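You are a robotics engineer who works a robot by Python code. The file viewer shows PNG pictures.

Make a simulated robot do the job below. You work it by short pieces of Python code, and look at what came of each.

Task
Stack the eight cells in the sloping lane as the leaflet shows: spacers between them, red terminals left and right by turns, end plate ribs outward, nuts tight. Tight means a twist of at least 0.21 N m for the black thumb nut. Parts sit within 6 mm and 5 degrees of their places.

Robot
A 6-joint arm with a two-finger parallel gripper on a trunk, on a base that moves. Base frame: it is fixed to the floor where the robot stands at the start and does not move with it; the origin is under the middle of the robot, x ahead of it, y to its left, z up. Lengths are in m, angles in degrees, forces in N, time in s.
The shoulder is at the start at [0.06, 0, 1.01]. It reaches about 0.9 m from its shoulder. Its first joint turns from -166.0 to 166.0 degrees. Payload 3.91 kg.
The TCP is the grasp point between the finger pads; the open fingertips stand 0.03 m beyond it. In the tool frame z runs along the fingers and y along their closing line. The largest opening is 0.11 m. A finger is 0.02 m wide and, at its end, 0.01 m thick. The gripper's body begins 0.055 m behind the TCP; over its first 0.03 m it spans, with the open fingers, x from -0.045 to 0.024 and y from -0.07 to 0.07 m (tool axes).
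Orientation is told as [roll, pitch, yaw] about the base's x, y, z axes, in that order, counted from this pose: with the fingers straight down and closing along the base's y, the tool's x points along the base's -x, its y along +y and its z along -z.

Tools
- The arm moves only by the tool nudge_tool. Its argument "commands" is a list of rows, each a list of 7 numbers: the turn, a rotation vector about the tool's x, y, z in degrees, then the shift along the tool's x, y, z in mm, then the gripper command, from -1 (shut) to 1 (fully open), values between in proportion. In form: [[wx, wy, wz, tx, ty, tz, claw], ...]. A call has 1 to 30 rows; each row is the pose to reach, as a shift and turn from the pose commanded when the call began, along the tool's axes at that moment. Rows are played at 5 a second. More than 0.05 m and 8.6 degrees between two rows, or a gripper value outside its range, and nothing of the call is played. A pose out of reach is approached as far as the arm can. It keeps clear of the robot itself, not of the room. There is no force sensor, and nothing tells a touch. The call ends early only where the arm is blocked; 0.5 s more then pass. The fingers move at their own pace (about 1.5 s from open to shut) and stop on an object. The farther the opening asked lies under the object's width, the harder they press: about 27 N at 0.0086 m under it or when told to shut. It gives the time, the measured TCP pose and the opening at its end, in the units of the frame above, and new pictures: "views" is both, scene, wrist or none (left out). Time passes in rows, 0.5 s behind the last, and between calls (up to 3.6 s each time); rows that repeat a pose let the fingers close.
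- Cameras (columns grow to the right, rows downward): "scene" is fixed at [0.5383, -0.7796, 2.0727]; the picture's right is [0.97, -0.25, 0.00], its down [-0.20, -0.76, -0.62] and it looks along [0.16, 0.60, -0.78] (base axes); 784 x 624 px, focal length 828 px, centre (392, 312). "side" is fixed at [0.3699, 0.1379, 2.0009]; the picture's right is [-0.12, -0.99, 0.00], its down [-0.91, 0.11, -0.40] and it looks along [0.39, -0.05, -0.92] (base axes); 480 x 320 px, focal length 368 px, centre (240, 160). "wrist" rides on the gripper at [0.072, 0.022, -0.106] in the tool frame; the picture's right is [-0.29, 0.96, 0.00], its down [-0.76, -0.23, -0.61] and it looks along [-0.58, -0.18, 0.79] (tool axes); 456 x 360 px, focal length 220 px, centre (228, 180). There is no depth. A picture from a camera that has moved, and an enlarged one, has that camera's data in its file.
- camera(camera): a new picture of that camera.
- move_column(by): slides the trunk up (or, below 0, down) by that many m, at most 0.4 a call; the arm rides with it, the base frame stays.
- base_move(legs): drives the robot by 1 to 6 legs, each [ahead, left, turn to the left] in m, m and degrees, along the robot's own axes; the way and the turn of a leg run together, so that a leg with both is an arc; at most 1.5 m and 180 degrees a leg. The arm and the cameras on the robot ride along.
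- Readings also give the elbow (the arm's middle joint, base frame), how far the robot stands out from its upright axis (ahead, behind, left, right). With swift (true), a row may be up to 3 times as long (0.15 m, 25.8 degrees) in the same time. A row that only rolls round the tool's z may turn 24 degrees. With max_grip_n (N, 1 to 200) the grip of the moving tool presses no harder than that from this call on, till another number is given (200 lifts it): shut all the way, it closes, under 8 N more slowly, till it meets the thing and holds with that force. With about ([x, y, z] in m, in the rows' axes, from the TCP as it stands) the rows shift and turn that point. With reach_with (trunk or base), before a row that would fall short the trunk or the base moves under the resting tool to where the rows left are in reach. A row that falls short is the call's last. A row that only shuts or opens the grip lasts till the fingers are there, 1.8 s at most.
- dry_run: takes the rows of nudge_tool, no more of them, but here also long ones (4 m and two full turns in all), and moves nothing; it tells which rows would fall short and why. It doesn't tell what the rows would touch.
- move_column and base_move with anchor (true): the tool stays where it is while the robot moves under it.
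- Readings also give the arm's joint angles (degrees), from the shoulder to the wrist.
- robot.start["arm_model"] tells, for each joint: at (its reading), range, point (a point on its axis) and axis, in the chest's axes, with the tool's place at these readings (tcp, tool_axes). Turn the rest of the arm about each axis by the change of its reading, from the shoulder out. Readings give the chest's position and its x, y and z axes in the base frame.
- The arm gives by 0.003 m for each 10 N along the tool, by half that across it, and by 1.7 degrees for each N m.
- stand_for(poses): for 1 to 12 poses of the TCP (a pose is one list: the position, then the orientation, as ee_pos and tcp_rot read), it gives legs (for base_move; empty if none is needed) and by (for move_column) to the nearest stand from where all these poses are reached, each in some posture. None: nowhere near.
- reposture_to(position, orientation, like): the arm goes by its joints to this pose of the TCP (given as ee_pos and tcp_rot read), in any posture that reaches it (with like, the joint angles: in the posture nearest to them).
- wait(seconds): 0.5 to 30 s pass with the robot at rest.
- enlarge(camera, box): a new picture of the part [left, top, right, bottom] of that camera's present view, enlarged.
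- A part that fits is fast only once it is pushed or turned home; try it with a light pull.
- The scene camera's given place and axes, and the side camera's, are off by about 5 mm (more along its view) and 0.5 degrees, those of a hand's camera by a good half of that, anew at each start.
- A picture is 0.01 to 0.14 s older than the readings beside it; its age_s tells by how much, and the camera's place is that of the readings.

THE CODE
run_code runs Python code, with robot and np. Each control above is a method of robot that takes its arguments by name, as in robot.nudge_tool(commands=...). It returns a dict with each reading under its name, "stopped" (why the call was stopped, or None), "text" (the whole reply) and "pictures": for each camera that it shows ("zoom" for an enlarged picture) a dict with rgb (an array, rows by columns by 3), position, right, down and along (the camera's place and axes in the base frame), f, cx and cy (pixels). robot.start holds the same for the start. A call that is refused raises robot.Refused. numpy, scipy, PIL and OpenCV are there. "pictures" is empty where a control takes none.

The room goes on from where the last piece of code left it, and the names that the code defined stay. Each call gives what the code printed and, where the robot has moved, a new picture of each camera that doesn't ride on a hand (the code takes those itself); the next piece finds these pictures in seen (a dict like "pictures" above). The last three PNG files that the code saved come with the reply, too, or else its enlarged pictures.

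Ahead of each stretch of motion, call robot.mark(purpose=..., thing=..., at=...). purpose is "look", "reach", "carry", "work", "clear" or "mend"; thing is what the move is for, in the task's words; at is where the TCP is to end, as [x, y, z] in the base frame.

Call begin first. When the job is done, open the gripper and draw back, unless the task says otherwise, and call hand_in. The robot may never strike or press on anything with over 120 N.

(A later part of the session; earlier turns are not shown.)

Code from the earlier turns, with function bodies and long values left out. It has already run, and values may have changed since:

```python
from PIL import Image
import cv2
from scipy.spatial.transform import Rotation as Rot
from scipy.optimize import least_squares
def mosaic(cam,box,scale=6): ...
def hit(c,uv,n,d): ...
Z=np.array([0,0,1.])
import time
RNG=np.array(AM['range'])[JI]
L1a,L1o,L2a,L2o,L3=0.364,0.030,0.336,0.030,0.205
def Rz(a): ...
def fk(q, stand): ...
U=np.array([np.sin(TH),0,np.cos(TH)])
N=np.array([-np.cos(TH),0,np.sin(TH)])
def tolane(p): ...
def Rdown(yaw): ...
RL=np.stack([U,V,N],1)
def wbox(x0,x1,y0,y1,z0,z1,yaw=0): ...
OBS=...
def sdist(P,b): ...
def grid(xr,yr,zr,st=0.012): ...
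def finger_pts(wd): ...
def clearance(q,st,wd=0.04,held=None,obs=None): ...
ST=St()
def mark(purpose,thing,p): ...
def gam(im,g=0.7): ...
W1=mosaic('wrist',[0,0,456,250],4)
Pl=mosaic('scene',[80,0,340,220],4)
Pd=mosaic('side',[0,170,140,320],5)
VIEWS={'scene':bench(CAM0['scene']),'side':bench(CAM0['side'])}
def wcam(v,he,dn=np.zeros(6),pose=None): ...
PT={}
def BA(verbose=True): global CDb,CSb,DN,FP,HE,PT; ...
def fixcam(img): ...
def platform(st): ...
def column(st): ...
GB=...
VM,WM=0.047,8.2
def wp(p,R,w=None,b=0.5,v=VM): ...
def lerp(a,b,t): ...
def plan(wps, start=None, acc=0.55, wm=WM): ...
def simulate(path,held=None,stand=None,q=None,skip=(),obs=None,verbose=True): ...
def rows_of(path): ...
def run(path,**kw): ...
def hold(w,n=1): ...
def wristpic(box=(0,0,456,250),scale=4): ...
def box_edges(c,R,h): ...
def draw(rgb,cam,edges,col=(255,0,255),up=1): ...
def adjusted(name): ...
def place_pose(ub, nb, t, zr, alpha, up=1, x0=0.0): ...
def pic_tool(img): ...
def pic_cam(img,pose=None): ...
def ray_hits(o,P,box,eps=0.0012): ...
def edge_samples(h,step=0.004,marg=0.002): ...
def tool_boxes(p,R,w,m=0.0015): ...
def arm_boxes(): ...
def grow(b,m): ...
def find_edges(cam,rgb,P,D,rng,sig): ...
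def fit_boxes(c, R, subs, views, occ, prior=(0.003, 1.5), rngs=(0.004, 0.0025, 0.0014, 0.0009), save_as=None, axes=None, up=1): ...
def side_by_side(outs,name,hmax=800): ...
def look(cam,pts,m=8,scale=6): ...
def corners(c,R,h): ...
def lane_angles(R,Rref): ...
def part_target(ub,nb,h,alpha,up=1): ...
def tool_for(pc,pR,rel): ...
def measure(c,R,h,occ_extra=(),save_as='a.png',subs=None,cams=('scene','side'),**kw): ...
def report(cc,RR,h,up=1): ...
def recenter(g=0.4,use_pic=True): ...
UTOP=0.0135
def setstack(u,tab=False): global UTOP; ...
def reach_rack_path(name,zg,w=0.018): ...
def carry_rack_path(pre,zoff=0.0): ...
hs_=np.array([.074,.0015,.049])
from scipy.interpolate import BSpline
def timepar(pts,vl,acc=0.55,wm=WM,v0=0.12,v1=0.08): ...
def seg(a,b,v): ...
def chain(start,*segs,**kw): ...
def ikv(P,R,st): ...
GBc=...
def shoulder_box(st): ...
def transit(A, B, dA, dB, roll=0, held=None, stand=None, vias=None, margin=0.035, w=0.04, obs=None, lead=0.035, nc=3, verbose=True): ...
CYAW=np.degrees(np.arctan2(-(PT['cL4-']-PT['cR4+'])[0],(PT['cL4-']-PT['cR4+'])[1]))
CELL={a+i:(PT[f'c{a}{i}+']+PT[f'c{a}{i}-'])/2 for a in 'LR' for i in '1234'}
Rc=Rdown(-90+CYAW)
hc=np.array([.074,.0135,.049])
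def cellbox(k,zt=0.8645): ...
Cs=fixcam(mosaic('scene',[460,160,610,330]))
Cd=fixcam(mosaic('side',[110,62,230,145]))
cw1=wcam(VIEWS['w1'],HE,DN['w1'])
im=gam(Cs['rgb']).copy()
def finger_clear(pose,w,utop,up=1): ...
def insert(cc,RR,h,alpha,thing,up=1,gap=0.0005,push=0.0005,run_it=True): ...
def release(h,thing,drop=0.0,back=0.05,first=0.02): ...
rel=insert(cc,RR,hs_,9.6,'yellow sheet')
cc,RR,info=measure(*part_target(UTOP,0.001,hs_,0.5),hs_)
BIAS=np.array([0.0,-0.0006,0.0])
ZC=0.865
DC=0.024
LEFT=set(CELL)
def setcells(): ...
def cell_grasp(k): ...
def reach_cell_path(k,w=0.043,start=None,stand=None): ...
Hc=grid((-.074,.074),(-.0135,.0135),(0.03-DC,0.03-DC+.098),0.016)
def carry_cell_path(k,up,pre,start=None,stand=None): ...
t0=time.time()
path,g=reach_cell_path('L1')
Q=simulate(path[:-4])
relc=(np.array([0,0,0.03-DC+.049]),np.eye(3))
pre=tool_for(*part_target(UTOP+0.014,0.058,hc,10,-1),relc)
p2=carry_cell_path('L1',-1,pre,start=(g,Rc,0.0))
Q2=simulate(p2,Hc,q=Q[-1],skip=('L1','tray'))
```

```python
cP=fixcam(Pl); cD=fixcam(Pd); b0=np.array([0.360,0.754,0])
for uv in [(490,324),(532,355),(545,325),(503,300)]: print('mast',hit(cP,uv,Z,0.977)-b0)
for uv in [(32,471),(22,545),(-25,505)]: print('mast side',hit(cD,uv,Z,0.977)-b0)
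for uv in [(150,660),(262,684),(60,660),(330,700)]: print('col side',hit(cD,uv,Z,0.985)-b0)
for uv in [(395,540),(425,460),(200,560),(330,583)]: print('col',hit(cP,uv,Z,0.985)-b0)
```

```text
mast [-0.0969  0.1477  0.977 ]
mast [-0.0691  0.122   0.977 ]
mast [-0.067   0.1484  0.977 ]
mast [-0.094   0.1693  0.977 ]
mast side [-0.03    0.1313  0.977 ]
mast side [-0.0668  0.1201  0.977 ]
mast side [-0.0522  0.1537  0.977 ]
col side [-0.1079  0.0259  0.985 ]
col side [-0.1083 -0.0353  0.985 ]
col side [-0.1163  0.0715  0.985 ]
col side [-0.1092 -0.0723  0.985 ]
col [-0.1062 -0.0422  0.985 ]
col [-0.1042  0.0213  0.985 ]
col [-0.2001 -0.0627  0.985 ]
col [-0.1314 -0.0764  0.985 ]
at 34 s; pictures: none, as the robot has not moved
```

```python
def column(st): return (np.array([st[0],st[1],1.0])+Rz(np.radians(st[2]))@[-0.158,0,0],Rz(np.radians(st[2])),np.array([.053,.08,1.0]))
def mast(st): return (np.array([st[0],st[1],1.5])+Rz(np.radians(st[2]))@[-0.06,0.151,0],Rz(np.radians(st[2])),np.array([.025,.025,.55]))
def clearance(q,st,wd=0.04,held=None,obs=None):
    f=fk(q,st); obs=obs or OBS; out={}
    t=np.linspace(0,1,30)[:,None]
    parts={'upper':(f['S']+t*(f['R1']@[0,0,0.30]),0.05),'elbow':(f['E']+(t-.5)*(f['R1']@[0,.06,0]),0.052),'fore':(f['W']-t*(f['R2']@[0,0,0.29]),0.042),
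           'wrist':(f['W']+t*(f['R']@[0,0,0.06]),0.045),'body':(f['p']+GB@f['R'].T,0),'fing':(f['p']+finger_pts(wd)@f['R'].T,0)}
    if held is not None: parts['held']=(f['p']+held@f['R'].T,0)
    for k,(Pp,r) in parts.items():
        o=dict(obs); o['column']=column(st); o['mast']=mast(st)
        if k not in('upper',): o['platform']=platform(st)
        if k in('wrist','body','fing','held'): o['shoulder']=shoulder_box(st)
        out[k]=min((round(float(sdist(Pp,b).min()-r),3),nm) for nm,b in o.items())
    return out
def transit(A,B,dA,dB,roll=0,held=None,stand=None,vias=None,margin=0.035,w=0.04,obs=None,lead=0.035,nc=3,verbose=True):
    st=stand or ST.stand; ob=dict(obs or OBS); ob['platform']=platform(st)
    TP=np.vstack([GBc,grid((-.01,.01),(-w/2-.015,w/2+.015),(-.055,.03),.02)]+([held] if held is not None else []))
    n=nc+4; kn=np.r_[[0]*3,np.linspace(0,1,n-2),[1]*3]; ss=np.linspace(0,1,36); Bm=BSpline.design_matrix(ss,kn,3).toarray()
    RB=B[1]@Rz(-np.radians(roll)); rv=Rot.from_matrix(A[1].T@RB).as_rotvec()
    f0=np.linspace(0,1,nc+2)[1:-1]; a1=A[0]+np.array(dA)*lead; b1=B[0]-np.array(dB)*lead
    V0=np.array(vias) if vias is not None else a1+f0[:,None]*(b1-a1)
    def ev(x,Bm):
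        C=np.vstack([A[0],a1,x[:3*nc].reshape(nc,3),b1,B[0]]); f1=Bm@np.r_[0,0,x[3*nc:4*nc],1,1]; f2=Bm@np.r_[0,0,x[4*nc:],1,1]
        return Bm@C,A[1]@Rot.from_rotvec(f1[:,None]*rv).as_matrix()@Rot.from_rotvec(f2[:,None]*[0,0,np.radians(roll)]).as_matrix(),C
    t=np.linspace(0,1,9)[None,:,None]
    def clr(P,R):
        Q,S,R1,R2,Ww,D=ikv(P,R,st)
        tool=P[:,None,:]+np.einsum('nij,kj->nki',R,TP); E=(S+np.einsum('nij,j->ni',R1,[-L1o,0,L1a]))[:,None]
        arm=np.concatenate([Ww[:,None]-t*R2[:,None,:,2]*0.3,Ww[:,None]+t[:,::4]*R[:,None,:,2]*0.06,E],1); up=S+t[:,3:]*R1[:,None,:,2]*0.3
        d=[]
        for k,b in ob.items():
            near=sdist(P,b)<0.24; dt=np.full(len(P),0.08)
            if near.any(): dt[near]=sdist(tool[near],b).min(1)
            a=np.minimum(dt,sdist(arm,b).min(1)-0.045); d.append(a if k=='platform' else np.minimum(a,sdist(up,b).min(1)-0.05))
        d.append(np.minimum(sdist(tool,shoulder_box(st)).min(1),sdist(arm[:,:1],shoulder_box(st)).min(1)-0.05))
        for b in(column(st),mast(st)): d.append(sdist(arm,b).min(1)-0.075)
        return np.array(d),Q,D
    d0,_,_=clr(np.array([A[0],B[0]]),np.array([A[1],B[1]]))
    mg=np.minimum(margin,np.minimum(d0[:,:1]+ss*0.16,d0[:,1:]+(1-ss)*0.16))
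    def res(x):
        P,R,C=ev(x,Bm); d,Q,D=clr(P,R); dp=np.diff(P,axis=0)/VM; Rr=Rot.from_matrix(R); da=np.degrees((Rr[:-1].inv()*Rr[1:]).as_rotvec())/WM; dq=np.diff(Q,axis=0)/12
        return np.concatenate([dp.ravel()*1.3,da.ravel()*0.8,dq.ravel()*0.35,(np.diff(dp,axis=0)*2).ravel(),(np.maximum(0,mg-d)*500).ravel(),(np.maximum(0,RNG[:,0]+8-Q)+np.maximum(0,Q-RNG[:,1]+8)).ravel()*0.5,np.maximum(0,25-Q[:,4])*.3,np.maximum(0,D-0.688)*500])
    sol=least_squares(res,np.r_[V0.ravel(),f0,f0],x_scale=np.r_[[0.05]*3*nc,[0.1]*2*nc],max_nfev=40,ftol=3e-4)
    P,R,C=ev(sol.x,BSpline.design_matrix(np.linspace(0,1,300),kn,3).toarray())
    if verbose: print('vias',np.round(C[2:-2],3).tolist(),'length',round(np.linalg.norm(np.diff(P,axis=0),axis=1).sum(),3))
    return [((p,r,A[2]+(B[2]-A[2])*min(1,i/60)),VM) for i,(p,r) in enumerate(zip(P,R))][1:]
def reach_cell_path(k,w=0.043,start=None,stand=None):
    g=cell_grasp(k); A=start or (ST.cp,ST.cR,ST.cw); B=(g+[0,0,0.075],Rc,w)
    vias=[[A[0][0]+0.06,0.50,max(1.1,A[0][2]+0.08)],[0.76,0.60,1.26],[g[0]-0.03,g[1]+0.02,1.14]] if k[0]=='L' else [[A[0][0]+0.06,0.5,max(1.13,A[0][2]+0.08)],[0.74,0.54,1.26],[g[0]-0.01,g[1],1.17]]
    T=transit(A,B,(U*0.9+N*0.3),(0,0,-1),vias=vias,w=w,stand=stand)
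    return chain(A,T,seg(B,(g+[0,0,0.035],Rc,w),0.024),seg((g+[0,0,0.035],Rc,w),(g,Rc,w),0.016)),g
t0=time.time(); path,g=reach_cell_path('L1'); Q=simulate(path[:-4]); simulate(path[-5:],q=Q[-1],skip=('L1',))
p2=carry_cell_path('L1',-1,pre,start=(g,Rc,0.0)); Q2=simulate(p2,Hc,q=Q[-1],skip=('L1','tray'))
print(time.time()-t0)
for a,q in zip(path,Q): print(a[0],np.round(q),min(clearance(q,ST.stand,0.043).items(),key=lambda x:x[1]))
print(robot.dry_run(commands=rows_of(path))['text'])
```

```text
vias [[0.588, 0.498, 1.091], [0.737, 0.576, 1.235], [0.825, 0.726, 1.135]] length 0.758
18 rows; q min [  5.  -3.  86.   0.  45. -85.] max [109.  55. 128.  68.  58.  83.] step [11. 11.  4.  9.  2. 18.] end [ 5. 49. 86.  0. 45. 83.]
  clear {'fing': (0.036, 'stack', 0)}
5 rows; q min [ 5. 49. 85.  0. 37. 83.] max [ 5. 58. 86.  0. 45. 83.] step [0. 3. 0. 0. 3. 0.] end [ 5. 58. 85.  0. 37. 83.]
  clear {'fing': (0.008, 'L2', 4)}
vias [[0.723, 0.844, 1.118], [0.58, 0.497, 1.205], [0.599, 0.485, 1.246]] length 0.856
43 rows; q min [ -1.  -3.  85. -16.  39.  37.] max [111.  56. 124.  71.  97. 130.] step [8. 8. 8. 9. 9. 9.] end [107.  53. 121.  69.  58.  97.]
  clear {'elbow': (0.047, 'mast', 22), 'fing': (0.033, 'L2', 0), 'held': (0.012, 'gL', 42)}
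22.414732456207275
[0.499  0.4874 0.9257] [109.  55. 120.  68.  58. -85.] ('fing', (0.035, 'stack'))
[0.5148 0.4897 0.9619] [105.  46. 124.  68.  58. -78.] ('fing', (0.052, 'stack'))
[0.537  0.4938 1.0008] [ 99.  35. 127.  67.  56. -68.] ('fing', (0.086, 'stack'))
[0.5615 0.4995 1.0381] [ 92.  24. 128.  65.  54. -54.] ('elbow', (0.085, 'column'))
[0.5875 0.507  1.0739] [ 84.  14. 127.  60.  52. -38.] ('fing', (0.078, 'gL'))
[0.615 0.517 1.108] [ 75.   6. 125.  53.  51. -21.] ('fing', (0.063, 'gL'))
[0.6441 0.5301 1.1396] [ 65.   1. 121.  45.  51.  -3.] ('fing', (0.055, 'studL'))
[0.675  0.5475 1.1673] [ 55.  -2. 117.  36.  51.  14.] ('fing', (0.046, 'studL'))
[0.7075 0.5706 1.1878] [ 45.  -3. 112.  27.  51.  31.] ('fing', (0.036, 'studL'))
[0.7396 0.6007 1.1952] [ 34.  -1. 109.  19.  52.  46.] ('fing', (0.049, 'studL'))
[0.7681 0.6339 1.1861] [ 24.   2. 106.  12.  51.  59.] ('fing', (0.037, 'back'))
[0.7929 0.6641 1.1641] [ 16.   7. 104.   7.  50.  69.] ('fing', (0.042, 'back'))
[0.8153 0.6874 1.133 ] [ 11.  14. 102.   4.  49.  76.] ('fing', (0.064, 'back'))
[0.8364 0.7019 1.0962] [ 8. 21. 99.  2. 48. 80.] ('body', (0.064, 'back'))
[0.8561 0.7085 1.0564] [ 6. 29. 95.  1. 48. 82.] ('body', (0.062, 'back'))
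[0.8736 0.7102 1.015 ] [ 5. 37. 91.  1. 48. 83.] ('body', (0.062, 'gusL'))
[0.8873 0.7091 0.9723] [ 5. 45. 87.  0. 48. 83.] ('body', (0.072, 'gusL'))
[0.8912 0.7083 0.9408] [ 5. 49. 86.  0. 45. 83.] ('fing', (0.042, 'L1'))
every row is in reach
at 34 s; pictures: scene, side
```

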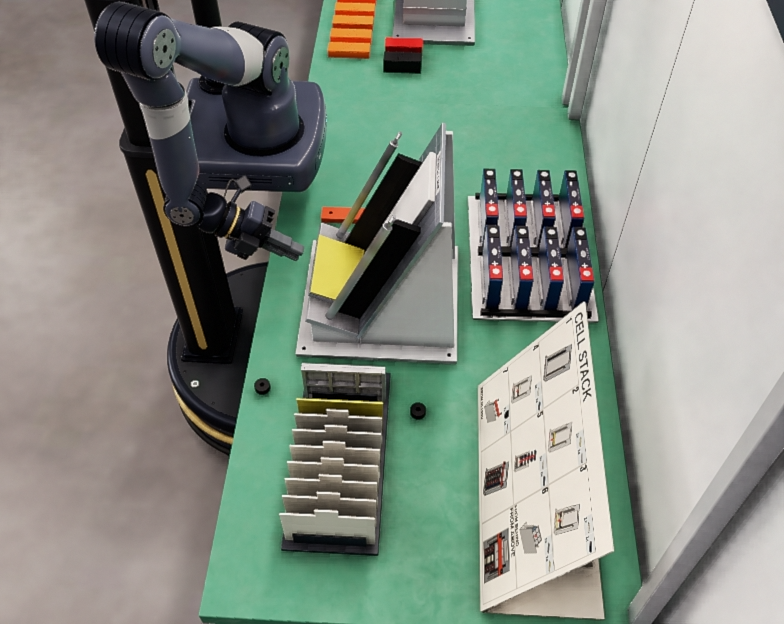

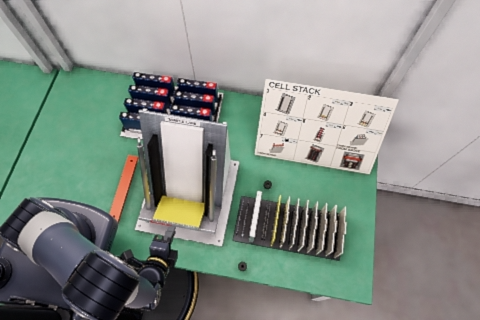

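```python
mark('reach','cell',g)
run(path+[(g,Rc,0.043),(g,Rc,0.0)])
W6=wristpic((0,0,456,250),3); im=gam(W6['rgb']).copy(); cw=pic_cam(W6)
for k in ['L1','L2']: draw(im,cw,box_edges(*cellbox(k,0.865)),(0,255,255))
Image.fromarray(im).save('a.png'); print(pic_tool(W6)[0])
```

```text
t 39.4 stopped None p [0.891  0.7075 0.8708] w 0.0268 q [ 5.3 58.  84.4 -0.2 37.7 83.6] stand [ 0.3608  0.7549 -0.2258  1.1424] fk-p mm [1.2 1.2 0.4]
   meas-cmd mm [-0.2 -0.8 -0.2] rot deg [-0.1   0.2  -0.31]
[0.8913 0.7076 0.8701]
at 39 s; pictures: scene, side, a.png
```

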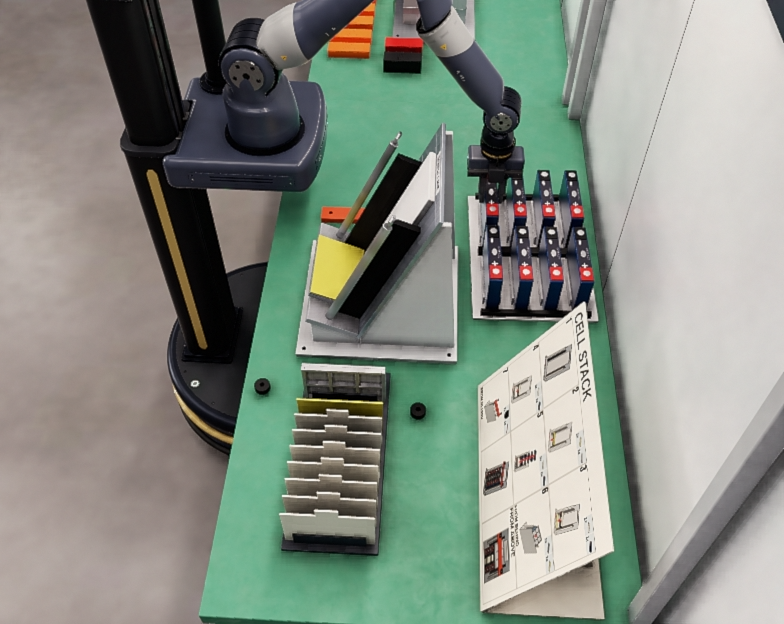

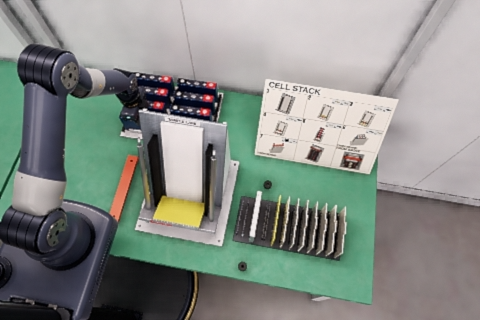

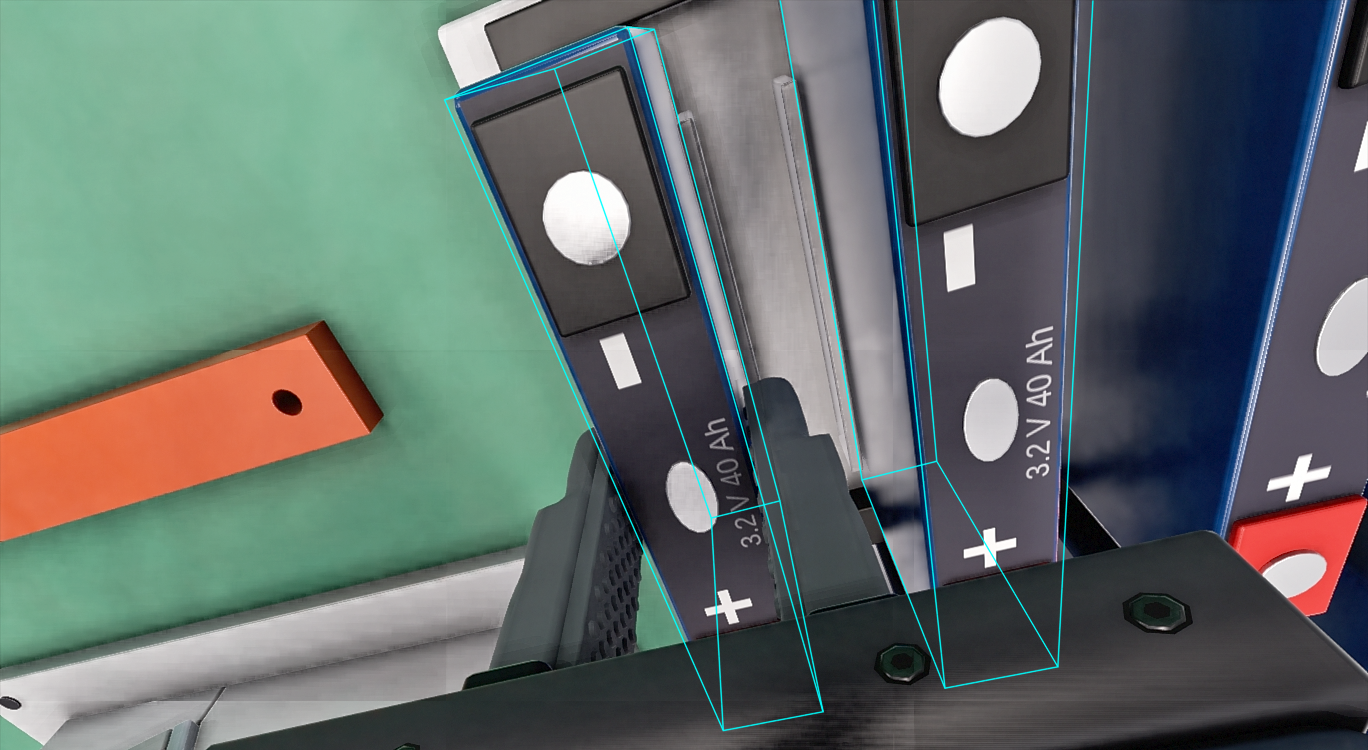

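```python
from scipy.optimize import minimize
def transit(A,B,dA,dB,roll=0,held=None,stand=None,vias=None,margin=0.035,w=0.04,obs=None,lead=0.035,nc=3,verbose=True,f1=None,f2=None):
    st=stand or ST.stand; ob=dict(obs or OBS); ob['platform']=platform(st)
    TP=np.vstack([GBc,grid((-.01,.01),(-w/2-.015,w/2+.015),(-.055,.03),.02)]+([held] if held is not None else []))
    n=nc+4; kn=np.r_[[0]*3,np.linspace(0,1,n-2),[1]*3]; ss=np.linspace(0,1,40); Bm=BSpline.design_matrix(ss,kn,3).toarray()
    RB=B[1]@Rz(-np.radians(roll)); rv=Rot.from_matrix(A[1].T@RB).as_rotvec()
    f0=np.linspace(0,1,nc+2)[1:-1]; a1=A[0]+np.array(dA)*lead; b1=B[0]-np.array(dB)*lead
    V0=np.array(vias) if vias is not None else a1+f0[:,None]*(b1-a1)
    def ev(x,Bm):
        C=np.vstack([A[0],a1,x[:3*nc].reshape(nc,3),b1,B[0]]); g1=Bm@np.r_[0,0,x[3*nc:4*nc],1,1]; g2=Bm@np.r_[0,0,x[4*nc:],1,1]
        return Bm@C,A[1]@Rot.from_rotvec(g1[:,None]*rv).as_matrix()@Rot.from_rotvec(g2[:,None]*[0,0,np.radians(roll)]).as_matrix(),C
    t=np.linspace(0,1,9)[None,:,None]
    def clr(P,R):
        Q,S,R1,R2,Ww,D=ikv(P,R,st)
        tool=P[:,None,:]+np.einsum('nij,kj->nki',R,TP); E=(S+np.einsum('nij,j->ni',R1,[-L1o,0,L1a]))[:,None]
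        arm=np.concatenate([Ww[:,None]-t*R2[:,None,:,2]*0.3,Ww[:,None]+t[:,::4]*R[:,None,:,2]*0.06,E],1); up=S+t[:,3:]*R1[:,None,:,2]*0.3
        d=[]
        for k,b in ob.items():
            near=sdist(P,b)<0.22; dt=np.full(len(P),0.08)
            if near.any(): dt[near]=sdist(tool[near],b).min(1)
            a=np.minimum(dt,sdist(arm,b).min(1)-0.045); d.append(a if k=='platform' else np.minimum(a,sdist(up,b).min(1)-0.05))
        d.append(np.minimum(sdist(tool,shoulder_box(st)).min(1),sdist(arm[:,:1],shoulder_box(st)).min(1)-0.05))
        for b in(column(st),mast(st)): d.append(sdist(arm,b).min(1)-0.065)
        return np.array(d),Q,D
    d0,_,_=clr(np.array([A[0],B[0]]),np.array([A[1],B[1]]))
    mg=np.minimum(margin,np.minimum(d0[:,:1]+ss*0.12,d0[:,1:]+(1-ss)*0.12))
    def res(x,wt):
        P,R,C=ev(x,Bm); d,Q,D=clr(P,R); dp=np.diff(P,axis=0)/VM; Rr=Rot.from_matrix(R); da=np.degrees((Rr[:-1].inv()*Rr[1:]).as_rotvec())/WM; dq=np.diff(Q,axis=0)/12
        mono=np.maximum(0,-np.diff(x[3*nc:].reshape(2,nc),axis=1)).ravel()*30
        return np.concatenate([dp.ravel()*1.3,da.ravel()*0.9,dq.ravel()*0.35,(np.diff(dp,axis=0)*2).ravel(),mono,(np.maximum(0,mg-d)*wt).ravel(),(np.maximum(0,RNG[:,0]+8-Q)+np.maximum(0,Q-RNG[:,1]+8)).ravel()*0.3,np.maximum(0,25-Q[:,4])*.3,np.maximum(0,D-0.688)*wt])
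    x=np.r_[V0.ravel(),f0 if f1 is None else f1,f0 if f2 is None else f2]
    for wt,nf in((40,10),(200,18)):
        sol=least_squares(res,x,args=(wt,),x_scale=np.r_[[0.02]*3*nc,[0.05]*2*nc],max_nfev=nf,ftol=1e-3,bounds=(np.r_[[-5]*3*nc,[0]*2*nc],np.r_[[5]*3*nc,[1]*2*nc]),diff_step=1e-3); x=sol.x
    P,R,C=ev(sol.x,BSpline.design_matrix(np.linspace(0,1,300),kn,3).toarray())
    if verbose: print('vias',np.round(C[2:-2],3).tolist(),'f',np.round(x[3*nc:],2),'length',round(np.linalg.norm(np.diff(P,axis=0),axis=1).sum(),3),'cost',round(sol.cost,1))
    return [((p,r,A[2]+(B[2]-A[2])*min(1,i/60)),VM) for i,(p,r) in enumerate(zip(P,R))][1:]
def carry_cell_path(k,up,pre,start=None,stand=None):
    A0=start or (ST.cp,ST.cR,0.0); A=(A0[0]+[0,0,0.05],A0[1],0.0); pp,pR=pre; B=(pp-pR@[0,0,0.02]+0.003*U,pR,0.0)
    vias=[[A[0][0]-0.02,A[0][1]+0.02,1.17],[0.76,0.52,1.33],[B[0][0]+0.03,0.48,max(1.15,B[0][2]+0.08)]] if k[0]=='L' else [[A[0][0],A[0][1],1.22],[0.76,0.50,1.33],[B[0][0]+0.03,0.48,max(1.2,B[0][2]+0.1)]]
    ob={a:b for a,b in OBS.items() if a!=k}; dB=pR[:,2]*0.8-U*0.6
    T=transit(A,B,(0,0,1),dB/np.linalg.norm(dB),roll=180 if up<0 else 0,held=Hc,vias=vias,w=0.027,obs=ob,stand=stand,lead=0.03)
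    return chain(A0,seg(A0,A,0.028),T,seg(B,(pp,pR,0.0),0.016),acc=0.4)
def listing(path,Q,held=None,skip=(),w=0.027,stand=None):
    for a,q in zip(path,Q): print(np.round(a[0],3),np.round(q),min(clearance(q,stand or ST.stand,w,held,{a:b for a,b in OBS.items() if a not in skip}).items(),key=lambda x:x[1]))
t0=time.time()
p2=carry_cell_path('L1',-1,pre); Q2=simulate(p2,Hc,skip=('L1','tray'))
print(time.time()-t0); listing(p2,Q2,Hc,('L1',))
```

```text
vias [[0.805, 0.798, 1.263], [0.767, 0.55, 1.307], [0.574, 0.495, 1.143]] f [0.28 0.58 0.7  0.18 0.4  0.67] length 0.935 cost 16.5
30 rows; q min [ 2. -4. 85.  0. 39. 83.] max [110.  56. 125.  69.  65. 122.] step [8. 7. 4. 5. 4. 6.] end [107.  53. 121.  69.  58.  97.]
  clear {'elbow': (0.045, 'mast', 13), 'fing': (0.033, 'L2', 0), 'held': (0.012, 'gL', 29)}
7.763439416885376
[0.891 0.708 0.886] [ 5. 56. 85.  0. 39. 83.] ('held', (-0.01, 'tray'))
[0.891 0.708 0.913] [ 5. 52. 86.  0. 42. 83.] ('held', (0.017, 'tray'))
[0.888 0.711 0.945] [ 5. 48. 87.  0. 45. 85.] ('held', (0.025, 'R1'))
[0.878 0.72  0.989] [ 4. 41. 90.  0. 47. 89.] ('held', (0.036, 'R1'))
[0.867 0.728 1.033] [ 3. 34. 93.  0. 49. 94.] ('held', (0.057, 'gusL'))
[0.855 0.734 1.077] [  3.  27.  94.   1.  52. 100.] ('held', (0.058, 'gusL'))
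[0.842 0.738 1.122] [  2.  20.  95.   1.  55. 106.] ('held', (0.06, 'gusL'))
[0.828 0.738 1.166] [  2.  13.  95.   1.  59. 112.] ('held', (0.058, 'gusL'))
[0.814 0.729 1.209] [  4.   7.  95.   1.  62. 118.] ('held', (0.051, 'gusL'))
[0.802 0.711 1.242] [  8.   3.  94.   3.  64. 121.] ('held', (0.039, 'back'))
[0.79  0.684 1.265] [ 13.  -0.  94.   6.  65. 122.] ('held', (0.034, 'back'))
[0.778 0.653 1.277] [ 20.  -3.  95.  10.  65. 122.] ('held', (0.039, 'back'))
[0.764 0.62  1.28 ] [ 28.  -4.  96.  15.  64. 120.] ('held', (0.044, 'back'))
[0.747 0.59  1.275] [ 36.  -4.  98.  20.  63. 119.] ('elbow', (0.045, 'mast'))
[0.726 0.565 1.263] [ 44.  -4. 101.  25.  62. 117.] ('held', (0.038, 'studL'))
[0.702 0.545 1.247] [ 51.  -4. 104.  30.  61. 115.] ('held', (0.035, 'studL'))
[0.677 0.531 1.226] [ 58.  -4. 108.  35.  61. 112.] ('held', (0.035, 'gL'))
[0.652 0.52  1.204] [ 65.  -3. 112.  39.  60. 110.] ('held', (0.034, 'gL'))
[0.628 0.513 1.18 ] [ 72.  -1. 116.  43.  60. 108.] ('held', (0.036, 'white'))
[0.606 0.507 1.156] [ 78.   1. 119.  47.  60. 106.] ('held', (0.036, 'white'))
[0.586 0.503 1.133] [ 83.   5. 121.  50.  60. 104.] ('held', (0.039, 'gR'))
[0.568 0.499 1.109] [ 89.   9. 123.  53.  60. 102.] ('held', (0.034, 'gR'))
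[0.551 0.496 1.086] [ 93.  14. 125.  55.  60. 101.] ('held', (0.036, 'gR'))
[0.536 0.494 1.063] [ 98.  20. 125.  58.  60. 100.] ('held', (0.038, 'rodR'))
[0.522 0.492 1.039] [102.  27. 125.  59.  60. 100.] ('held', (0.038, 'rodR'))
[0.509 0.49  1.014] [105.  33. 124.  61.  61. 100.] ('held', (0.038, 'rodL'))
[0.498 0.489 0.987] [108.  41. 123.  62.  61. 101.] ('held', (0.035, 'rodL'))
[0.493 0.488 0.959] [110.  48. 121.  64.  60. 101.] ('held', (0.027, 'stack'))
[0.501 0.488 0.943] [108.  51. 121.  67.  59.  99.] ('held', (0.018, 'stack'))
[0.51  0.488 0.935] [107.  53. 121.  69.  58.  97.] ('held', (0.012, 'gL'))
at 39 s; pictures: none, as the robot has not moved
```

```python
import inspect
def transit(A,B,dA,dB,roll=0,held=None,stand=None,vias=None,margin=0.035,w=0.04,obs=None,lead=0.035,nc=3,verbose=True,f1=None,f2=None,side=1.0):
    st=stand or ST.stand; ob=dict(obs or OBS); ob['platform']=platform(st)
    TP=np.vstack([GBc,grid((-.01,.01),(-w/2-.015,w/2+.015),(-.055,.03),.02)]+([held] if held is not None else []))
    n=nc+4; kn=np.r_[[0]*3,np.linspace(0,1,n-2),[1]*3]; ss=np.linspace(0,1,40); Bm=BSpline.design_matrix(ss,kn,3).toarray()
    RB=B[1]@Rz(-np.radians(roll)); rv=Rot.from_matrix(A[1].T@RB).as_rotvec()
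    f0=np.linspace(0,1,nc+2)[1:-1]; a1=A[0]+np.array(dA)*lead; b1=B[0]-np.array(dB)*lead
    V0=np.array(vias) if vias is not None else a1+f0[:,None]*(b1-a1)
    def ev(x,Bm):
        C=np.vstack([A[0],a1,x[:3*nc].reshape(nc,3),b1,B[0]]); g1=Bm@np.r_[0,0,x[3*nc:4*nc],1,1]; g2=Bm@np.r_[0,0,x[4*nc:],1,1]
        return Bm@C,A[1]@Rot.from_rotvec(g1[:,None]*rv).as_matrix()@Rot.from_rotvec(g2[:,None]*[0,0,np.radians(roll)]).as_matrix(),C
    t=np.linspace(0,1,9)[None,:,None]
    def clr(P,R):
        Q,S,R1,R2,Ww,D=ikv(P,R,st)
        tool=P[:,None,:]+np.einsum('nij,kj->nki',R,TP); E=(S+np.einsum('nij,j->ni',R1,[-L1o,0,L1a]))[:,None]
        arm=np.concatenate([Ww[:,None]-t*R2[:,None,:,2]*0.3,Ww[:,None]+t[:,::4]*R[:,None,:,2]*0.06,E],1); up=S+t[:,3:]*R1[:,None,:,2]*0.3
        d=[]
        for k,b in ob.items():
            near=sdist(P,b)<0.22; dt=np.full(len(P),0.08)
            if near.any(): dt[near]=sdist(tool[near],b).min(1)
            a=np.minimum(dt,sdist(arm,b).min(1)-0.045); d.append(a if k=='platform' else np.minimum(a,sdist(up,b).min(1)-0.05))
        d.append(np.minimum(sdist(tool,shoulder_box(st)).min(1),sdist(arm[:,:1],shoulder_box(st)).min(1)-0.05))
        for b in(column(st),mast(st)): d.append(sdist(arm,b).min(1)-0.065)
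        return np.array(d),Q,D
    d0,_,_=clr(np.array([A[0],B[0]]),np.array([A[1],B[1]]))
    mg=np.minimum(margin,np.minimum(d0[:,:1]+ss*0.12,d0[:,1:]+(1-ss)*0.12))
    def res(x,wt):
        P,R,C=ev(x,Bm); d,Q,D=clr(P,R); dp=np.diff(P,axis=0)/VM; Rr=Rot.from_matrix(R); da=np.degrees((Rr[:-1].inv()*Rr[1:]).as_rotvec())/WM; dq=np.diff(Q,axis=0)/12
        mono=np.maximum(0,-np.diff(x[3*nc:].reshape(2,nc),axis=1)).ravel()*30
        return np.concatenate([dp.ravel()*1.3,da.ravel()*0.9,dq.ravel()*0.35,(np.diff(dp,axis=0)*2).ravel(),mono,(np.maximum(0,mg-d)*wt).ravel(),(np.maximum(0,RNG[:,0]+8-Q)+np.maximum(0,Q-RNG[:,1]+8)).ravel()*0.3,np.maximum(0,25-Q[:,4])*.3,np.maximum(0,D-0.688)*wt,np.maximum(0,np.abs(R[:,2,0])-side)*12])
    x=np.r_[V0.ravel(),f0 if f1 is None else f1,f0 if f2 is None else f2]
    for wt,nf in((40,10),(200,18)):
        sol=least_squares(res,x,args=(wt,),x_scale=np.r_[[0.02]*3*nc,[0.05]*2*nc],max_nfev=nf,ftol=1e-3,bounds=(np.r_[[-5]*3*nc,[0]*2*nc],np.r_[[5]*3*nc,[1]*2*nc]),diff_step=1e-3); x=sol.x
    P,R,C=ev(sol.x,BSpline.design_matrix(np.linspace(0,1,300),kn,3).toarray())
    if verbose: print('vias',np.round(C[2:-2],3).tolist(),'f',np.round(x[3*nc:],2),'length',round(np.linalg.norm(np.diff(P,axis=0),axis=1).sum(),3),'cost',round(sol.cost,1),'side tilt',round(np.degrees(np.arcsin(np.abs(R[:,2,0]).max()))))
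    return [((p,r,A[2]+(B[2]-A[2])*min(1,i/60)),VM) for i,(p,r) in enumerate(zip(P,R))][1:]
def carry_cell_path(k,up,pre,start=None,stand=None,side=0.3):
    A0=start or (ST.cp,ST.cR,0.0); A=(A0[0]+[0,0,0.05],A0[1],0.0); pp,pR=pre; B=(pp-pR@[0,0,0.02]+0.003*U,pR,0.0)
    vias=[[A[0][0]-0.04,A[0][1]+0.05,1.22],[0.76,0.52,1.33],[B[0][0]+0.04,0.48,max(1.15,B[0][2]+0.08)]] if k[0]=='L' else [[A[0][0],A[0][1],1.24],[0.78,0.50,1.33],[B[0][0]+0.04,0.48,max(1.2,B[0][2]+0.1)]]
    ob={a:b for a,b in OBS.items() if a!=k}; dB=pR[:,2]*0.8-U*0.6
    T=transit(A,B,(0,0,1),dB/np.linalg.norm(dB),roll=180 if up<0 else 0,held=Hc,vias=vias,w=0.027,obs=ob,stand=stand,lead=0.03,side=side,**(dict(f1=[.1,.35,.7],f2=[.25,.6,.85]) if up<0 else {}))
    return chain(A0,seg(A0,A,0.028),T,seg(B,(pp,pR,0.0),0.016),acc=0.4)
p2=carry_cell_path('L1',-1,pre); Q2=simulate(p2,Hc,skip=('L1','tray'))
print([int(q[5]) for q in Q2])
print(robot.dry_run(commands=rows_of(p2[:30]))['text'])
```

```text
vias [[0.782, 0.798, 1.137], [0.687, 0.572, 1.315], [0.576, 0.488, 1.116]] f [0.07 0.16 0.4  0.25 0.51 0.77] length 0.858 cost 15.0 side tilt 18
29 rows; q min [ 2. -5. 85.  0. 39. 83.] max [110.  56. 125.  69.  79. 145.] step [7. 9. 4. 7. 4. 9.] end [107.  53. 121.  69.  58.  97.]
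  clear {'elbow': (0.044, 'mast', 13), 'fing': (0.033, 'L2', 0), 'held': (0.012, 'gL', 28)}
[83, 83, 85, 94, 103, 111, 120, 127, 133, 138, 141, 143, 144, 144, 145, 145, 145, 143, 140, 136, 130, 124, 117, 111, 107, 104, 101, 99, 97]
would fall short: row 27, 28, 29 (row 27: the arm can't take that pose from this posture; short by 0.011 m and 142.0 degrees; another posture of the arm reaches the last pose; with reach_with the robot looks for a place from which the rows are in reach)
at 39 s; pictures: scene, side
```

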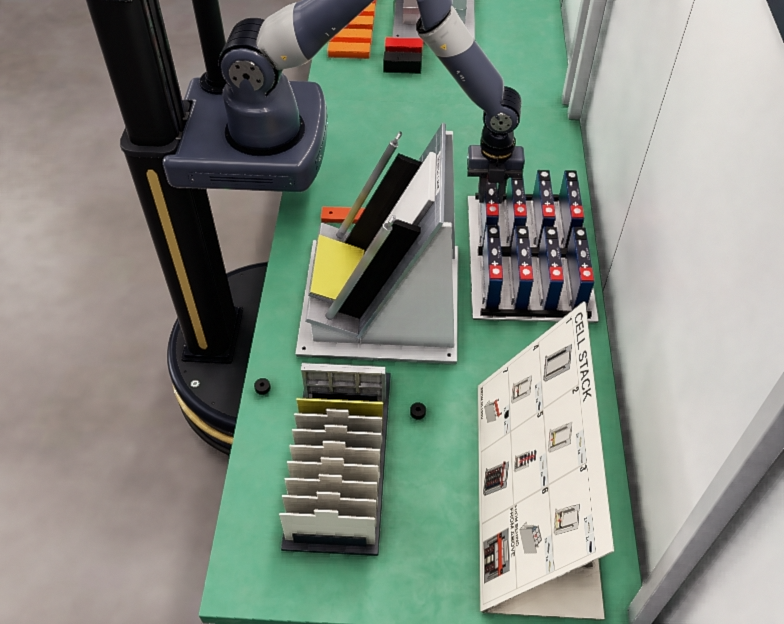

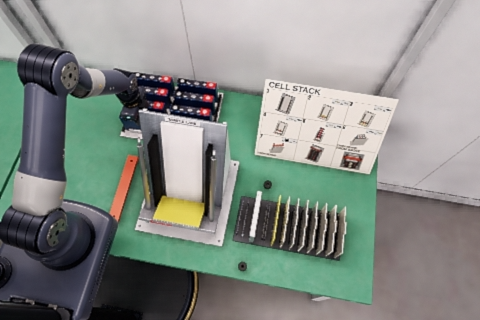

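```python
def rows_of(path):
    out=[];prev=np.zeros(3)
    for p,R,w in path:
        rv=np.degrees(Rot.from_matrix(ST.cR.T@R).as_rotvec()); a=np.linalg.norm(rv)
        if a>90:
            alt=rv*(1-360/a)
            if np.linalg.norm(alt-prev)<np.linalg.norm(rv-prev): rv=alt
        prev=rv
        out.append([*np.round(rv,4).tolist(),*np.round(ST.cR.T@(p-ST.cp)*1000,3).tolist(),float(np.clip(w/0.055-1,-1,1))])
    return out
rw=np.array(rows_of(p2)); print(np.round(np.linalg.norm(np.diff(np.vstack([np.zeros(3),rw[:,:3]]),axis=0),axis=1),1)); print(rw[-5:])
print(robot.dry_run(commands=rw.tolist())['text'])
```

```text
[ 0.   0.   2.1  7.2  8.1  8.1  8.1  8.1  8.1  8.1  8.1  8.1  8.1  8.1  8.1  8.1  8.2  8.2  8.3  8.4  8.6  8.8  9.1  9.4  9.7 10.1  7.9  1.   0. ]
[[  -7.6986   67.5344  155.9244 -210.973  -384.884  -141.946    -1.    ]
 [  -4.4327   76.6964  158.5005 -211.876  -396.967  -115.129    -1.    ]
 [  -1.336    83.8634  159.8557 -212.203  -402.903   -87.955    -1.    ]
 [  -0.8987   84.7982  159.9871 -212.402  -394.458   -72.368    -1.    ]
 [  -0.8987   84.7982  159.9871 -212.586  -385.795   -64.472    -1.    ]]
every row is in reach
at 39 s; pictures: scene, side
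```

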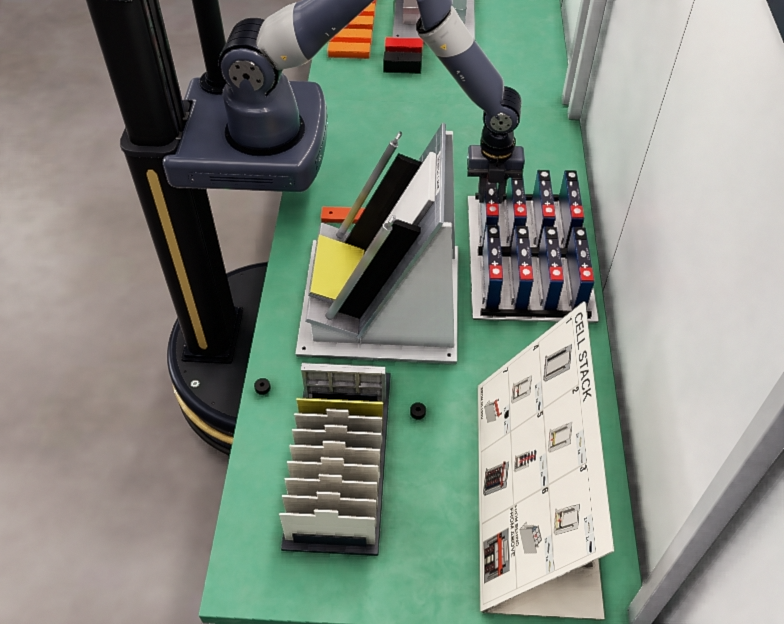

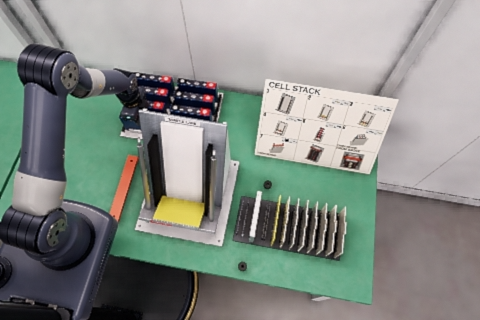

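```python
def cell_pre(up):
    p,R=tool_for(*part_target(UTOP+0.015,0.058,hc,10,up),relc)
    return (p,R@Rz(np.radians(-2.5))) if up<0 else (p,R)
p2=carry_cell_path('L1',-1,cell_pre(-1)); Q2=simulate(p2,Hc,skip=('L1','tray'))
rw=np.array(rows_of(p2)); print(len(p2),np.linalg.norm(rw[:,:3],axis=1).max())
assert len(p2)<=30
mark('carry','cell',tool_for(*part_target(UTOP,0.004,hc,10,-1),relc)[0])
try:
    run(p2); LEFT.discard('L1'); setcells()
    cc,RR,info=measure(ST.p+ST.R@relc[0],ST.R,hc,prior=(0.003,3),rngs=(0.006,0.004,0.0025,0.0014,0.0009)); print(info); report(cc,RR,hc,-1)
    print('in tool',ST.R.T@(cc-ST.p),lane_angles(RR,ST.R))
except robot.Refused as e: print('refused',e)
```

```text
vias [[0.758, 0.796, 1.139], [0.681, 0.564, 1.318], [0.574, 0.492, 1.096]] f [0.07 0.16 0.39 0.26 0.52 0.77] length 0.853 cost 14.9 side tilt 18
29 rows; q min [ 2. -5. 85.  0. 39. 83.] max [110.  56. 126.  69.  79. 145.] step [7. 8. 4. 8. 5. 9.] end [106.  52. 121.  69.  58.  95.]
  clear {'elbow': (0.04, 'mast', 13), 'fing': (0.032, 'L2', 0), 'held': (0.012, 'gR', 28)}
29 178.86406418867375
 t 45.8 stopped None p [0.5106 0.4883 0.9356] w 0.0267 q [106.   51.9 121.6  69.8  57.3  94.8] stand [ 0.3589  0.7537 -0.2258  1.1424] fk-p mm [-0.4 -0.4  1. ]
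   meas-cmd mm [ 0.2  0.7 -0.8] rot deg [-0.14  0.52 -0.12]
{'n': [165, 161], 'med': 0.2, 'sd': array([0.12, 0.1 , 0.06, 0.05, 0.06, 0.07])}
rear bottom corners [array([27.2, 71.5, 60.8]), array([ 35. , -76.3,  60.4])] front bottom mid [ 51.4  -1.6 156.5] rot u,v,n [-0.14 11.95  3.01]
in tool [ 0.0019 -0.0014  0.0524] [-0.18  1.42  0.47]
at 46 s; pictures: scene, side, a.png
```

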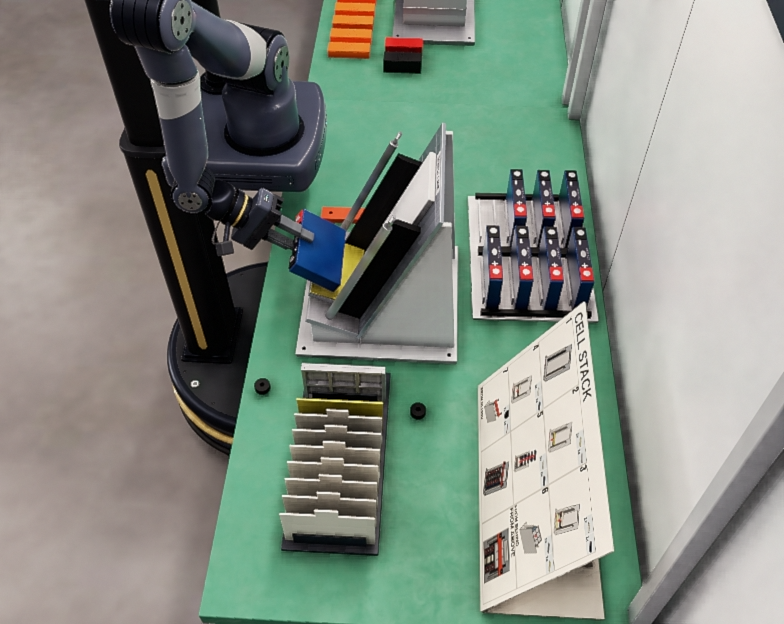

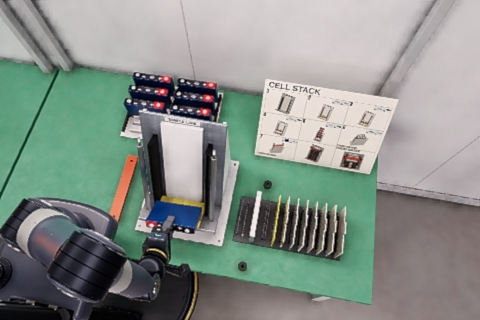

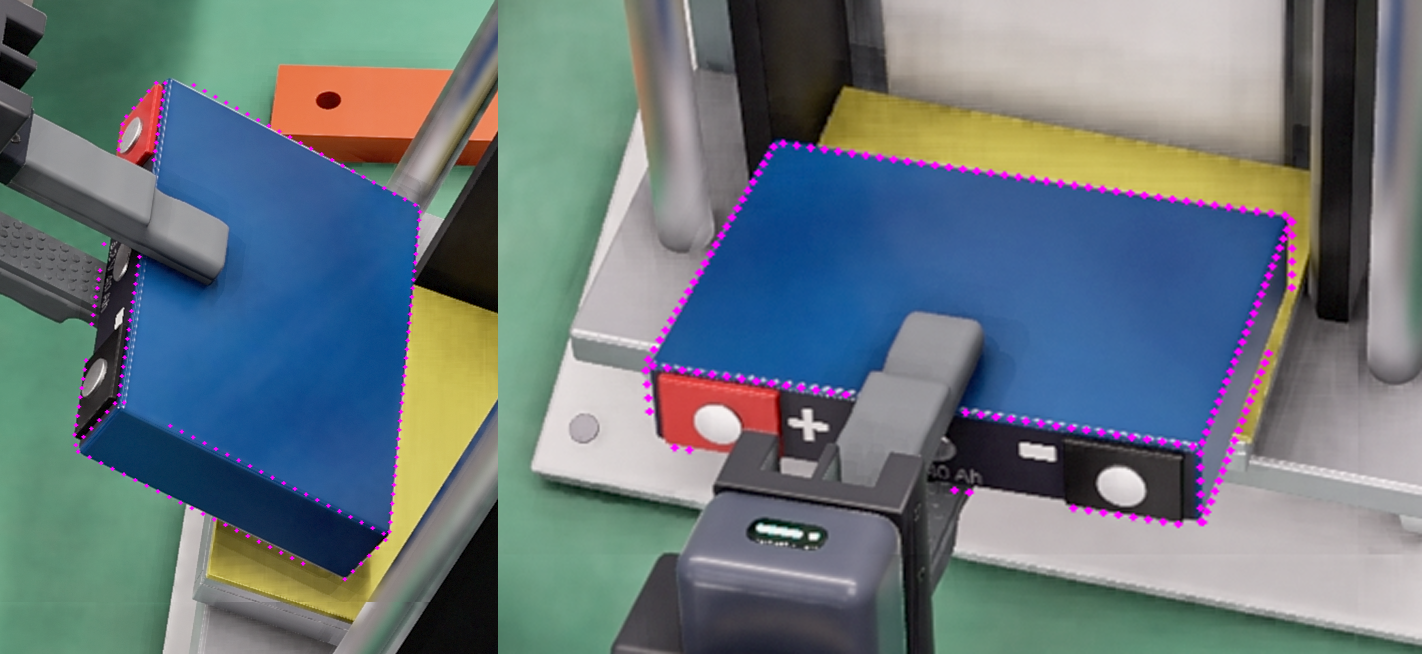

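```python
c0_=ST.p+ST.R@relc[0]
vs=[look(k,corners(c0_,ST.R,hc),12) for k in('scene','side')]
occ=tool_boxes(ST.p,ST.R,ST.w)+arm_boxes()+[grow(OBS[k],0.001) for k in('rodR','gR')]
def cellsubs(hz,hy=0.013,hx=0.0735): return [((0,0,0),(hx,hy,hz)),((.054,0,-hz-.0015),(.016,.0115,.0015)),((-.054,0,-hz-.0015),(.016,.0115,.0015))]
for hz in (0.047,0.0475,0.048,0.0485,0.049):
  for hy in (0.0128,0.0133):
    c_,R_,info=fit_boxes(cc,RR,cellsubs(hz,hy),vs,occ,prior=(0.003,3),rngs=(0.0025,0.0014,0.0009))
    print(hz,hy,info['n'],info['med'],'in tool',np.round(ST.R.T@(c_-ST.p)*1000,1),lane_angles(R_,ST.R))
im=[np.ascontiguousarray(cv2.resize(gam(v['rgb']),None,fx=1.5,fy=1.5,interpolation=cv2.INTER_CUBIC)) for v in vs]
c_,R_,info=fit_boxes(cc,RR,cellsubs(0.048,0.0131),vs,occ,prior=(0.003,3),rngs=(0.0025,0.0014,0.0009))
for i_,v in zip(im,vs):
    for sc_,h_ in cellsubs(0.048,0.0131): draw(i_,v,box_edges(c_+R_@np.array(sc_),R_,np.array(h_)),(255,255,0),up=1.5)
side_by_side(im,'a.png',950)
```

```text
0.047 0.0128 [192, 205] 0.19 in tool [ 1.2 -0.6 54.8] [ 0.07 -0.27 -0.56]
0.047 0.0133 [192, 205] 0.19 in tool [ 1.3 -0.7 54.4] [ 0.07  0.02 -0.14]
0.0475 0.0128 [200, 205] 0.15 in tool [ 1.5 -1.4 53.7] [ 0.08  0.01 -0.13]
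0.0475 0.0133 [200, 205] 0.23 in tool [ 1.8 -1.3 53.6] [-0.14  0.55  0.12]
0.048 0.0128 [204, 208] 0.18 in tool [ 1.6 -1.4 53.5] [ 0.09  0.61 -0.15]
0.048 0.0133 [200, 208] 0.15 in tool [ 1.8 -1.5 53.3] [ 0.06  1.24 -0.03]
0.0485 0.0128 [202, 208] 0.21 in tool [ 1.5 -1.2 53.6] [ 0.36  1.02 -0.26]
0.0485 0.0133 [197, 204] 0.24 in tool [ 1.8 -1.2 52.9] [0.13 0.81 0.03]
0.049 0.0128 [181, 208] 0.22 in tool [ 1.5 -1.  53.6] [ 0.58  1.47 -0.39]
0.049 0.0133 [173, 197] 0.25 in tool [ 1.8 -1.2 52.8] [ 0.31  1.36 -0.11]
at 46 s; pictures: none, as the robot has not moved
```

```python
hc=np.array([.074,.0134,.048]); CS_=cellsubs(0.048,0.0132,0.0737)
relc=(np.array([0.0012,0,0.0538]),np.eye(3))
cc,RR,info=fit_boxes(c_,R_,CS_,vs,occ,prior=(0.003,3),rngs=(0.0025,0.0014,0.0009)); report(cc,RR,hc,-1)
FLOOR=0.0008
def insert(cc,RR,h,alpha,thing,up=1,gap=0.0005,push=0.0005,run_it=True):
    rel=(ST.cR.T@(cc-ST.cp),ST.cR.T@RR); nb=FLOOR+2*h[1]*np.sin(np.radians(alpha))-push; b=RL@BIAS
    mid=tool_for(*part_target(UTOP+0.007,0.043,h,alpha,up),rel); fin=tool_for(*part_target(UTOP+gap,nb,h,alpha,up),rel)
    mid=(mid[0]+b*0.5,mid[1]); fin=(fin[0]+b,fin[1])
    print('finger over stack',finger_clear(fin,2*h[1]+0.0045,UTOP,up))
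    if not run_it: return
    mark('carry',thing,fin[0])
    run(plan([wp(*mid,b=0.1,v=0.011),wp(*fin,v=0.012)])); return rel
rel=insert(cc,RR,hc,11.3,'cell',up=-1,push=0.001)
cc,RR,info=measure(ST.cp+ST.cR@rel[0],ST.cR@rel[1],hc,subs=CS_); print(info); report(cc,RR,hc,-1); print(finger_clear((ST.p,ST.R),0.0313,UTOP,-1))
```

```text
rear bottom corners [array([28.2, 72. , 61. ]), array([ 34.9, -75.9,  60. ])] front bottom mid [ 51.1  -1.7 154.5] rot u,v,n [ 0.11 11.73  2.6 ]
finger over stack ([np.float64(2.0), np.float64(1.3)], [np.float64(79.4), np.float64(106.9)])
 t 47.4 stopped None p [0.5519 0.4882 0.9017] w 0.0268 q [ 97.7  60.1 120.3  82.   56.3  89.7] stand [ 0.3584  0.7538 -0.2385  1.1426] fk-p mm [ 0.1  0.7 -1. ]
   meas-cmd mm [-2.8  0.1  1.5] rot deg [ 0.07 -0.11  0.19]
{'n': [134, 184], 'med': 0.18, 'sd': array([0.11, 0.07, 0.08, 0.04, 0.07, 0.06])}
rear bottom corners [array([17. , 73.8,  6.5]), array([ 16.5, -74.2,   6.1])] front bottom mid [ 34.6  -0.5 100.6] rot u,v,n [ 0.17 10.71 -0.16]
([np.float64(2.3), np.float64(1.5)], [np.float64(82.6), np.float64(110.1)])
at 47 s; pictures: scene, side, a.png
```

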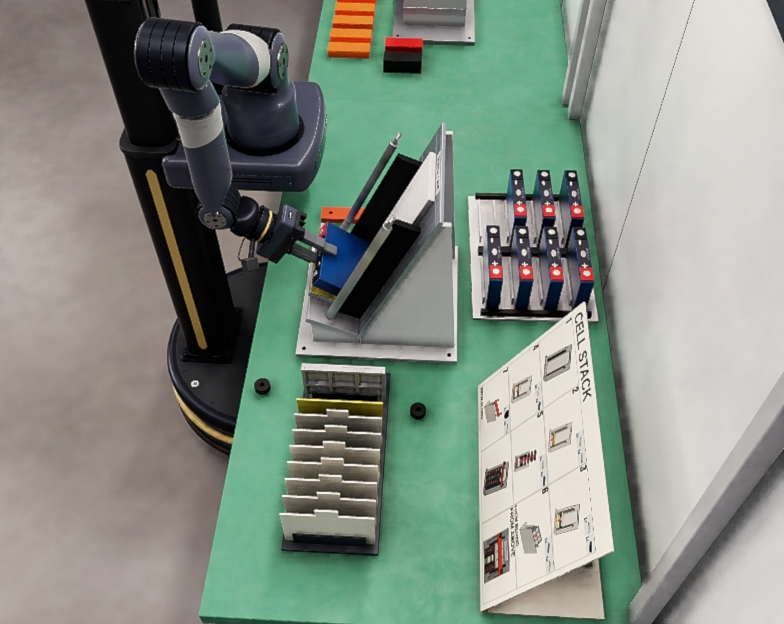

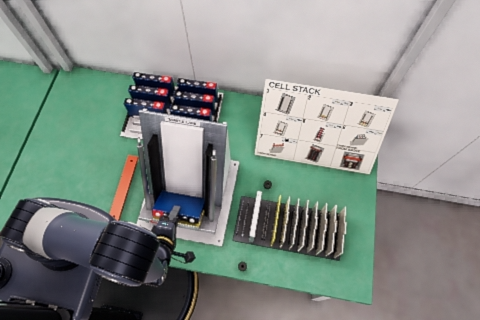

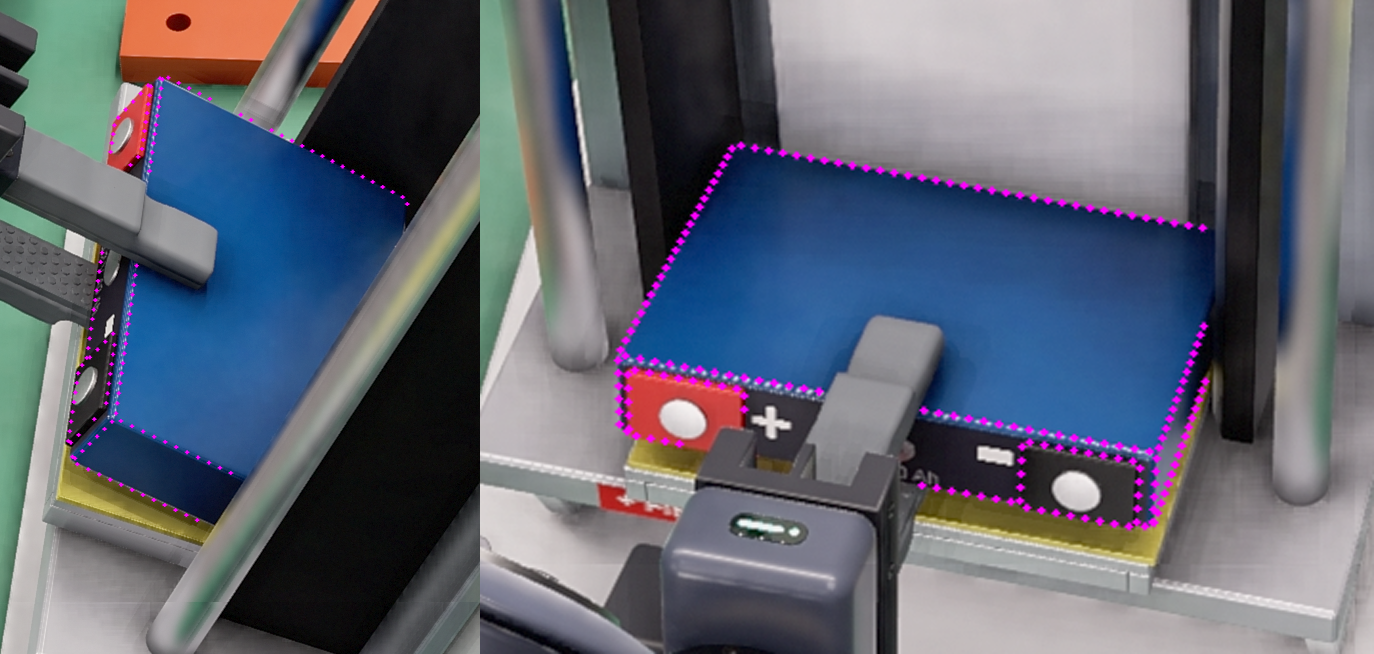

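```python
release(hc,'cell',drop=0.0,back=0.062,first=0.03)
cc,RR,info=measure(*part_target(UTOP,0.002,hc,0,-1),hc,subs=CS_); print(info); report(cc,RR,hc,-1)
```

```text
t 49.3 stopped None p [0.4983 0.4876 0.9269] w 0.0308 q [108.8  54.7 119.9  67.5  58.3  96. ] stand [ 0.3587  0.7538 -0.2204  1.1425] fk-p mm [-0.7  0.6 -0.4]
   meas-cmd mm [ 0.2 -0.6  1.4] rot deg [-0.03 -0.11  0.09]
{'n': [162, 199], 'med': 0.19, 'sd': array([0.1 , 0.08, 0.06, 0.05, 0.07, 0.07])}
rear bottom corners [array([17.8, 73.1,  2. ]), array([ 18.2, -74.9,   2.4])] front bottom mid [16.8 -0.7 98.2] rot u,v,n [-0.15 -0.7   0.17]
at 49 s; pictures: scene, side, a.png
```

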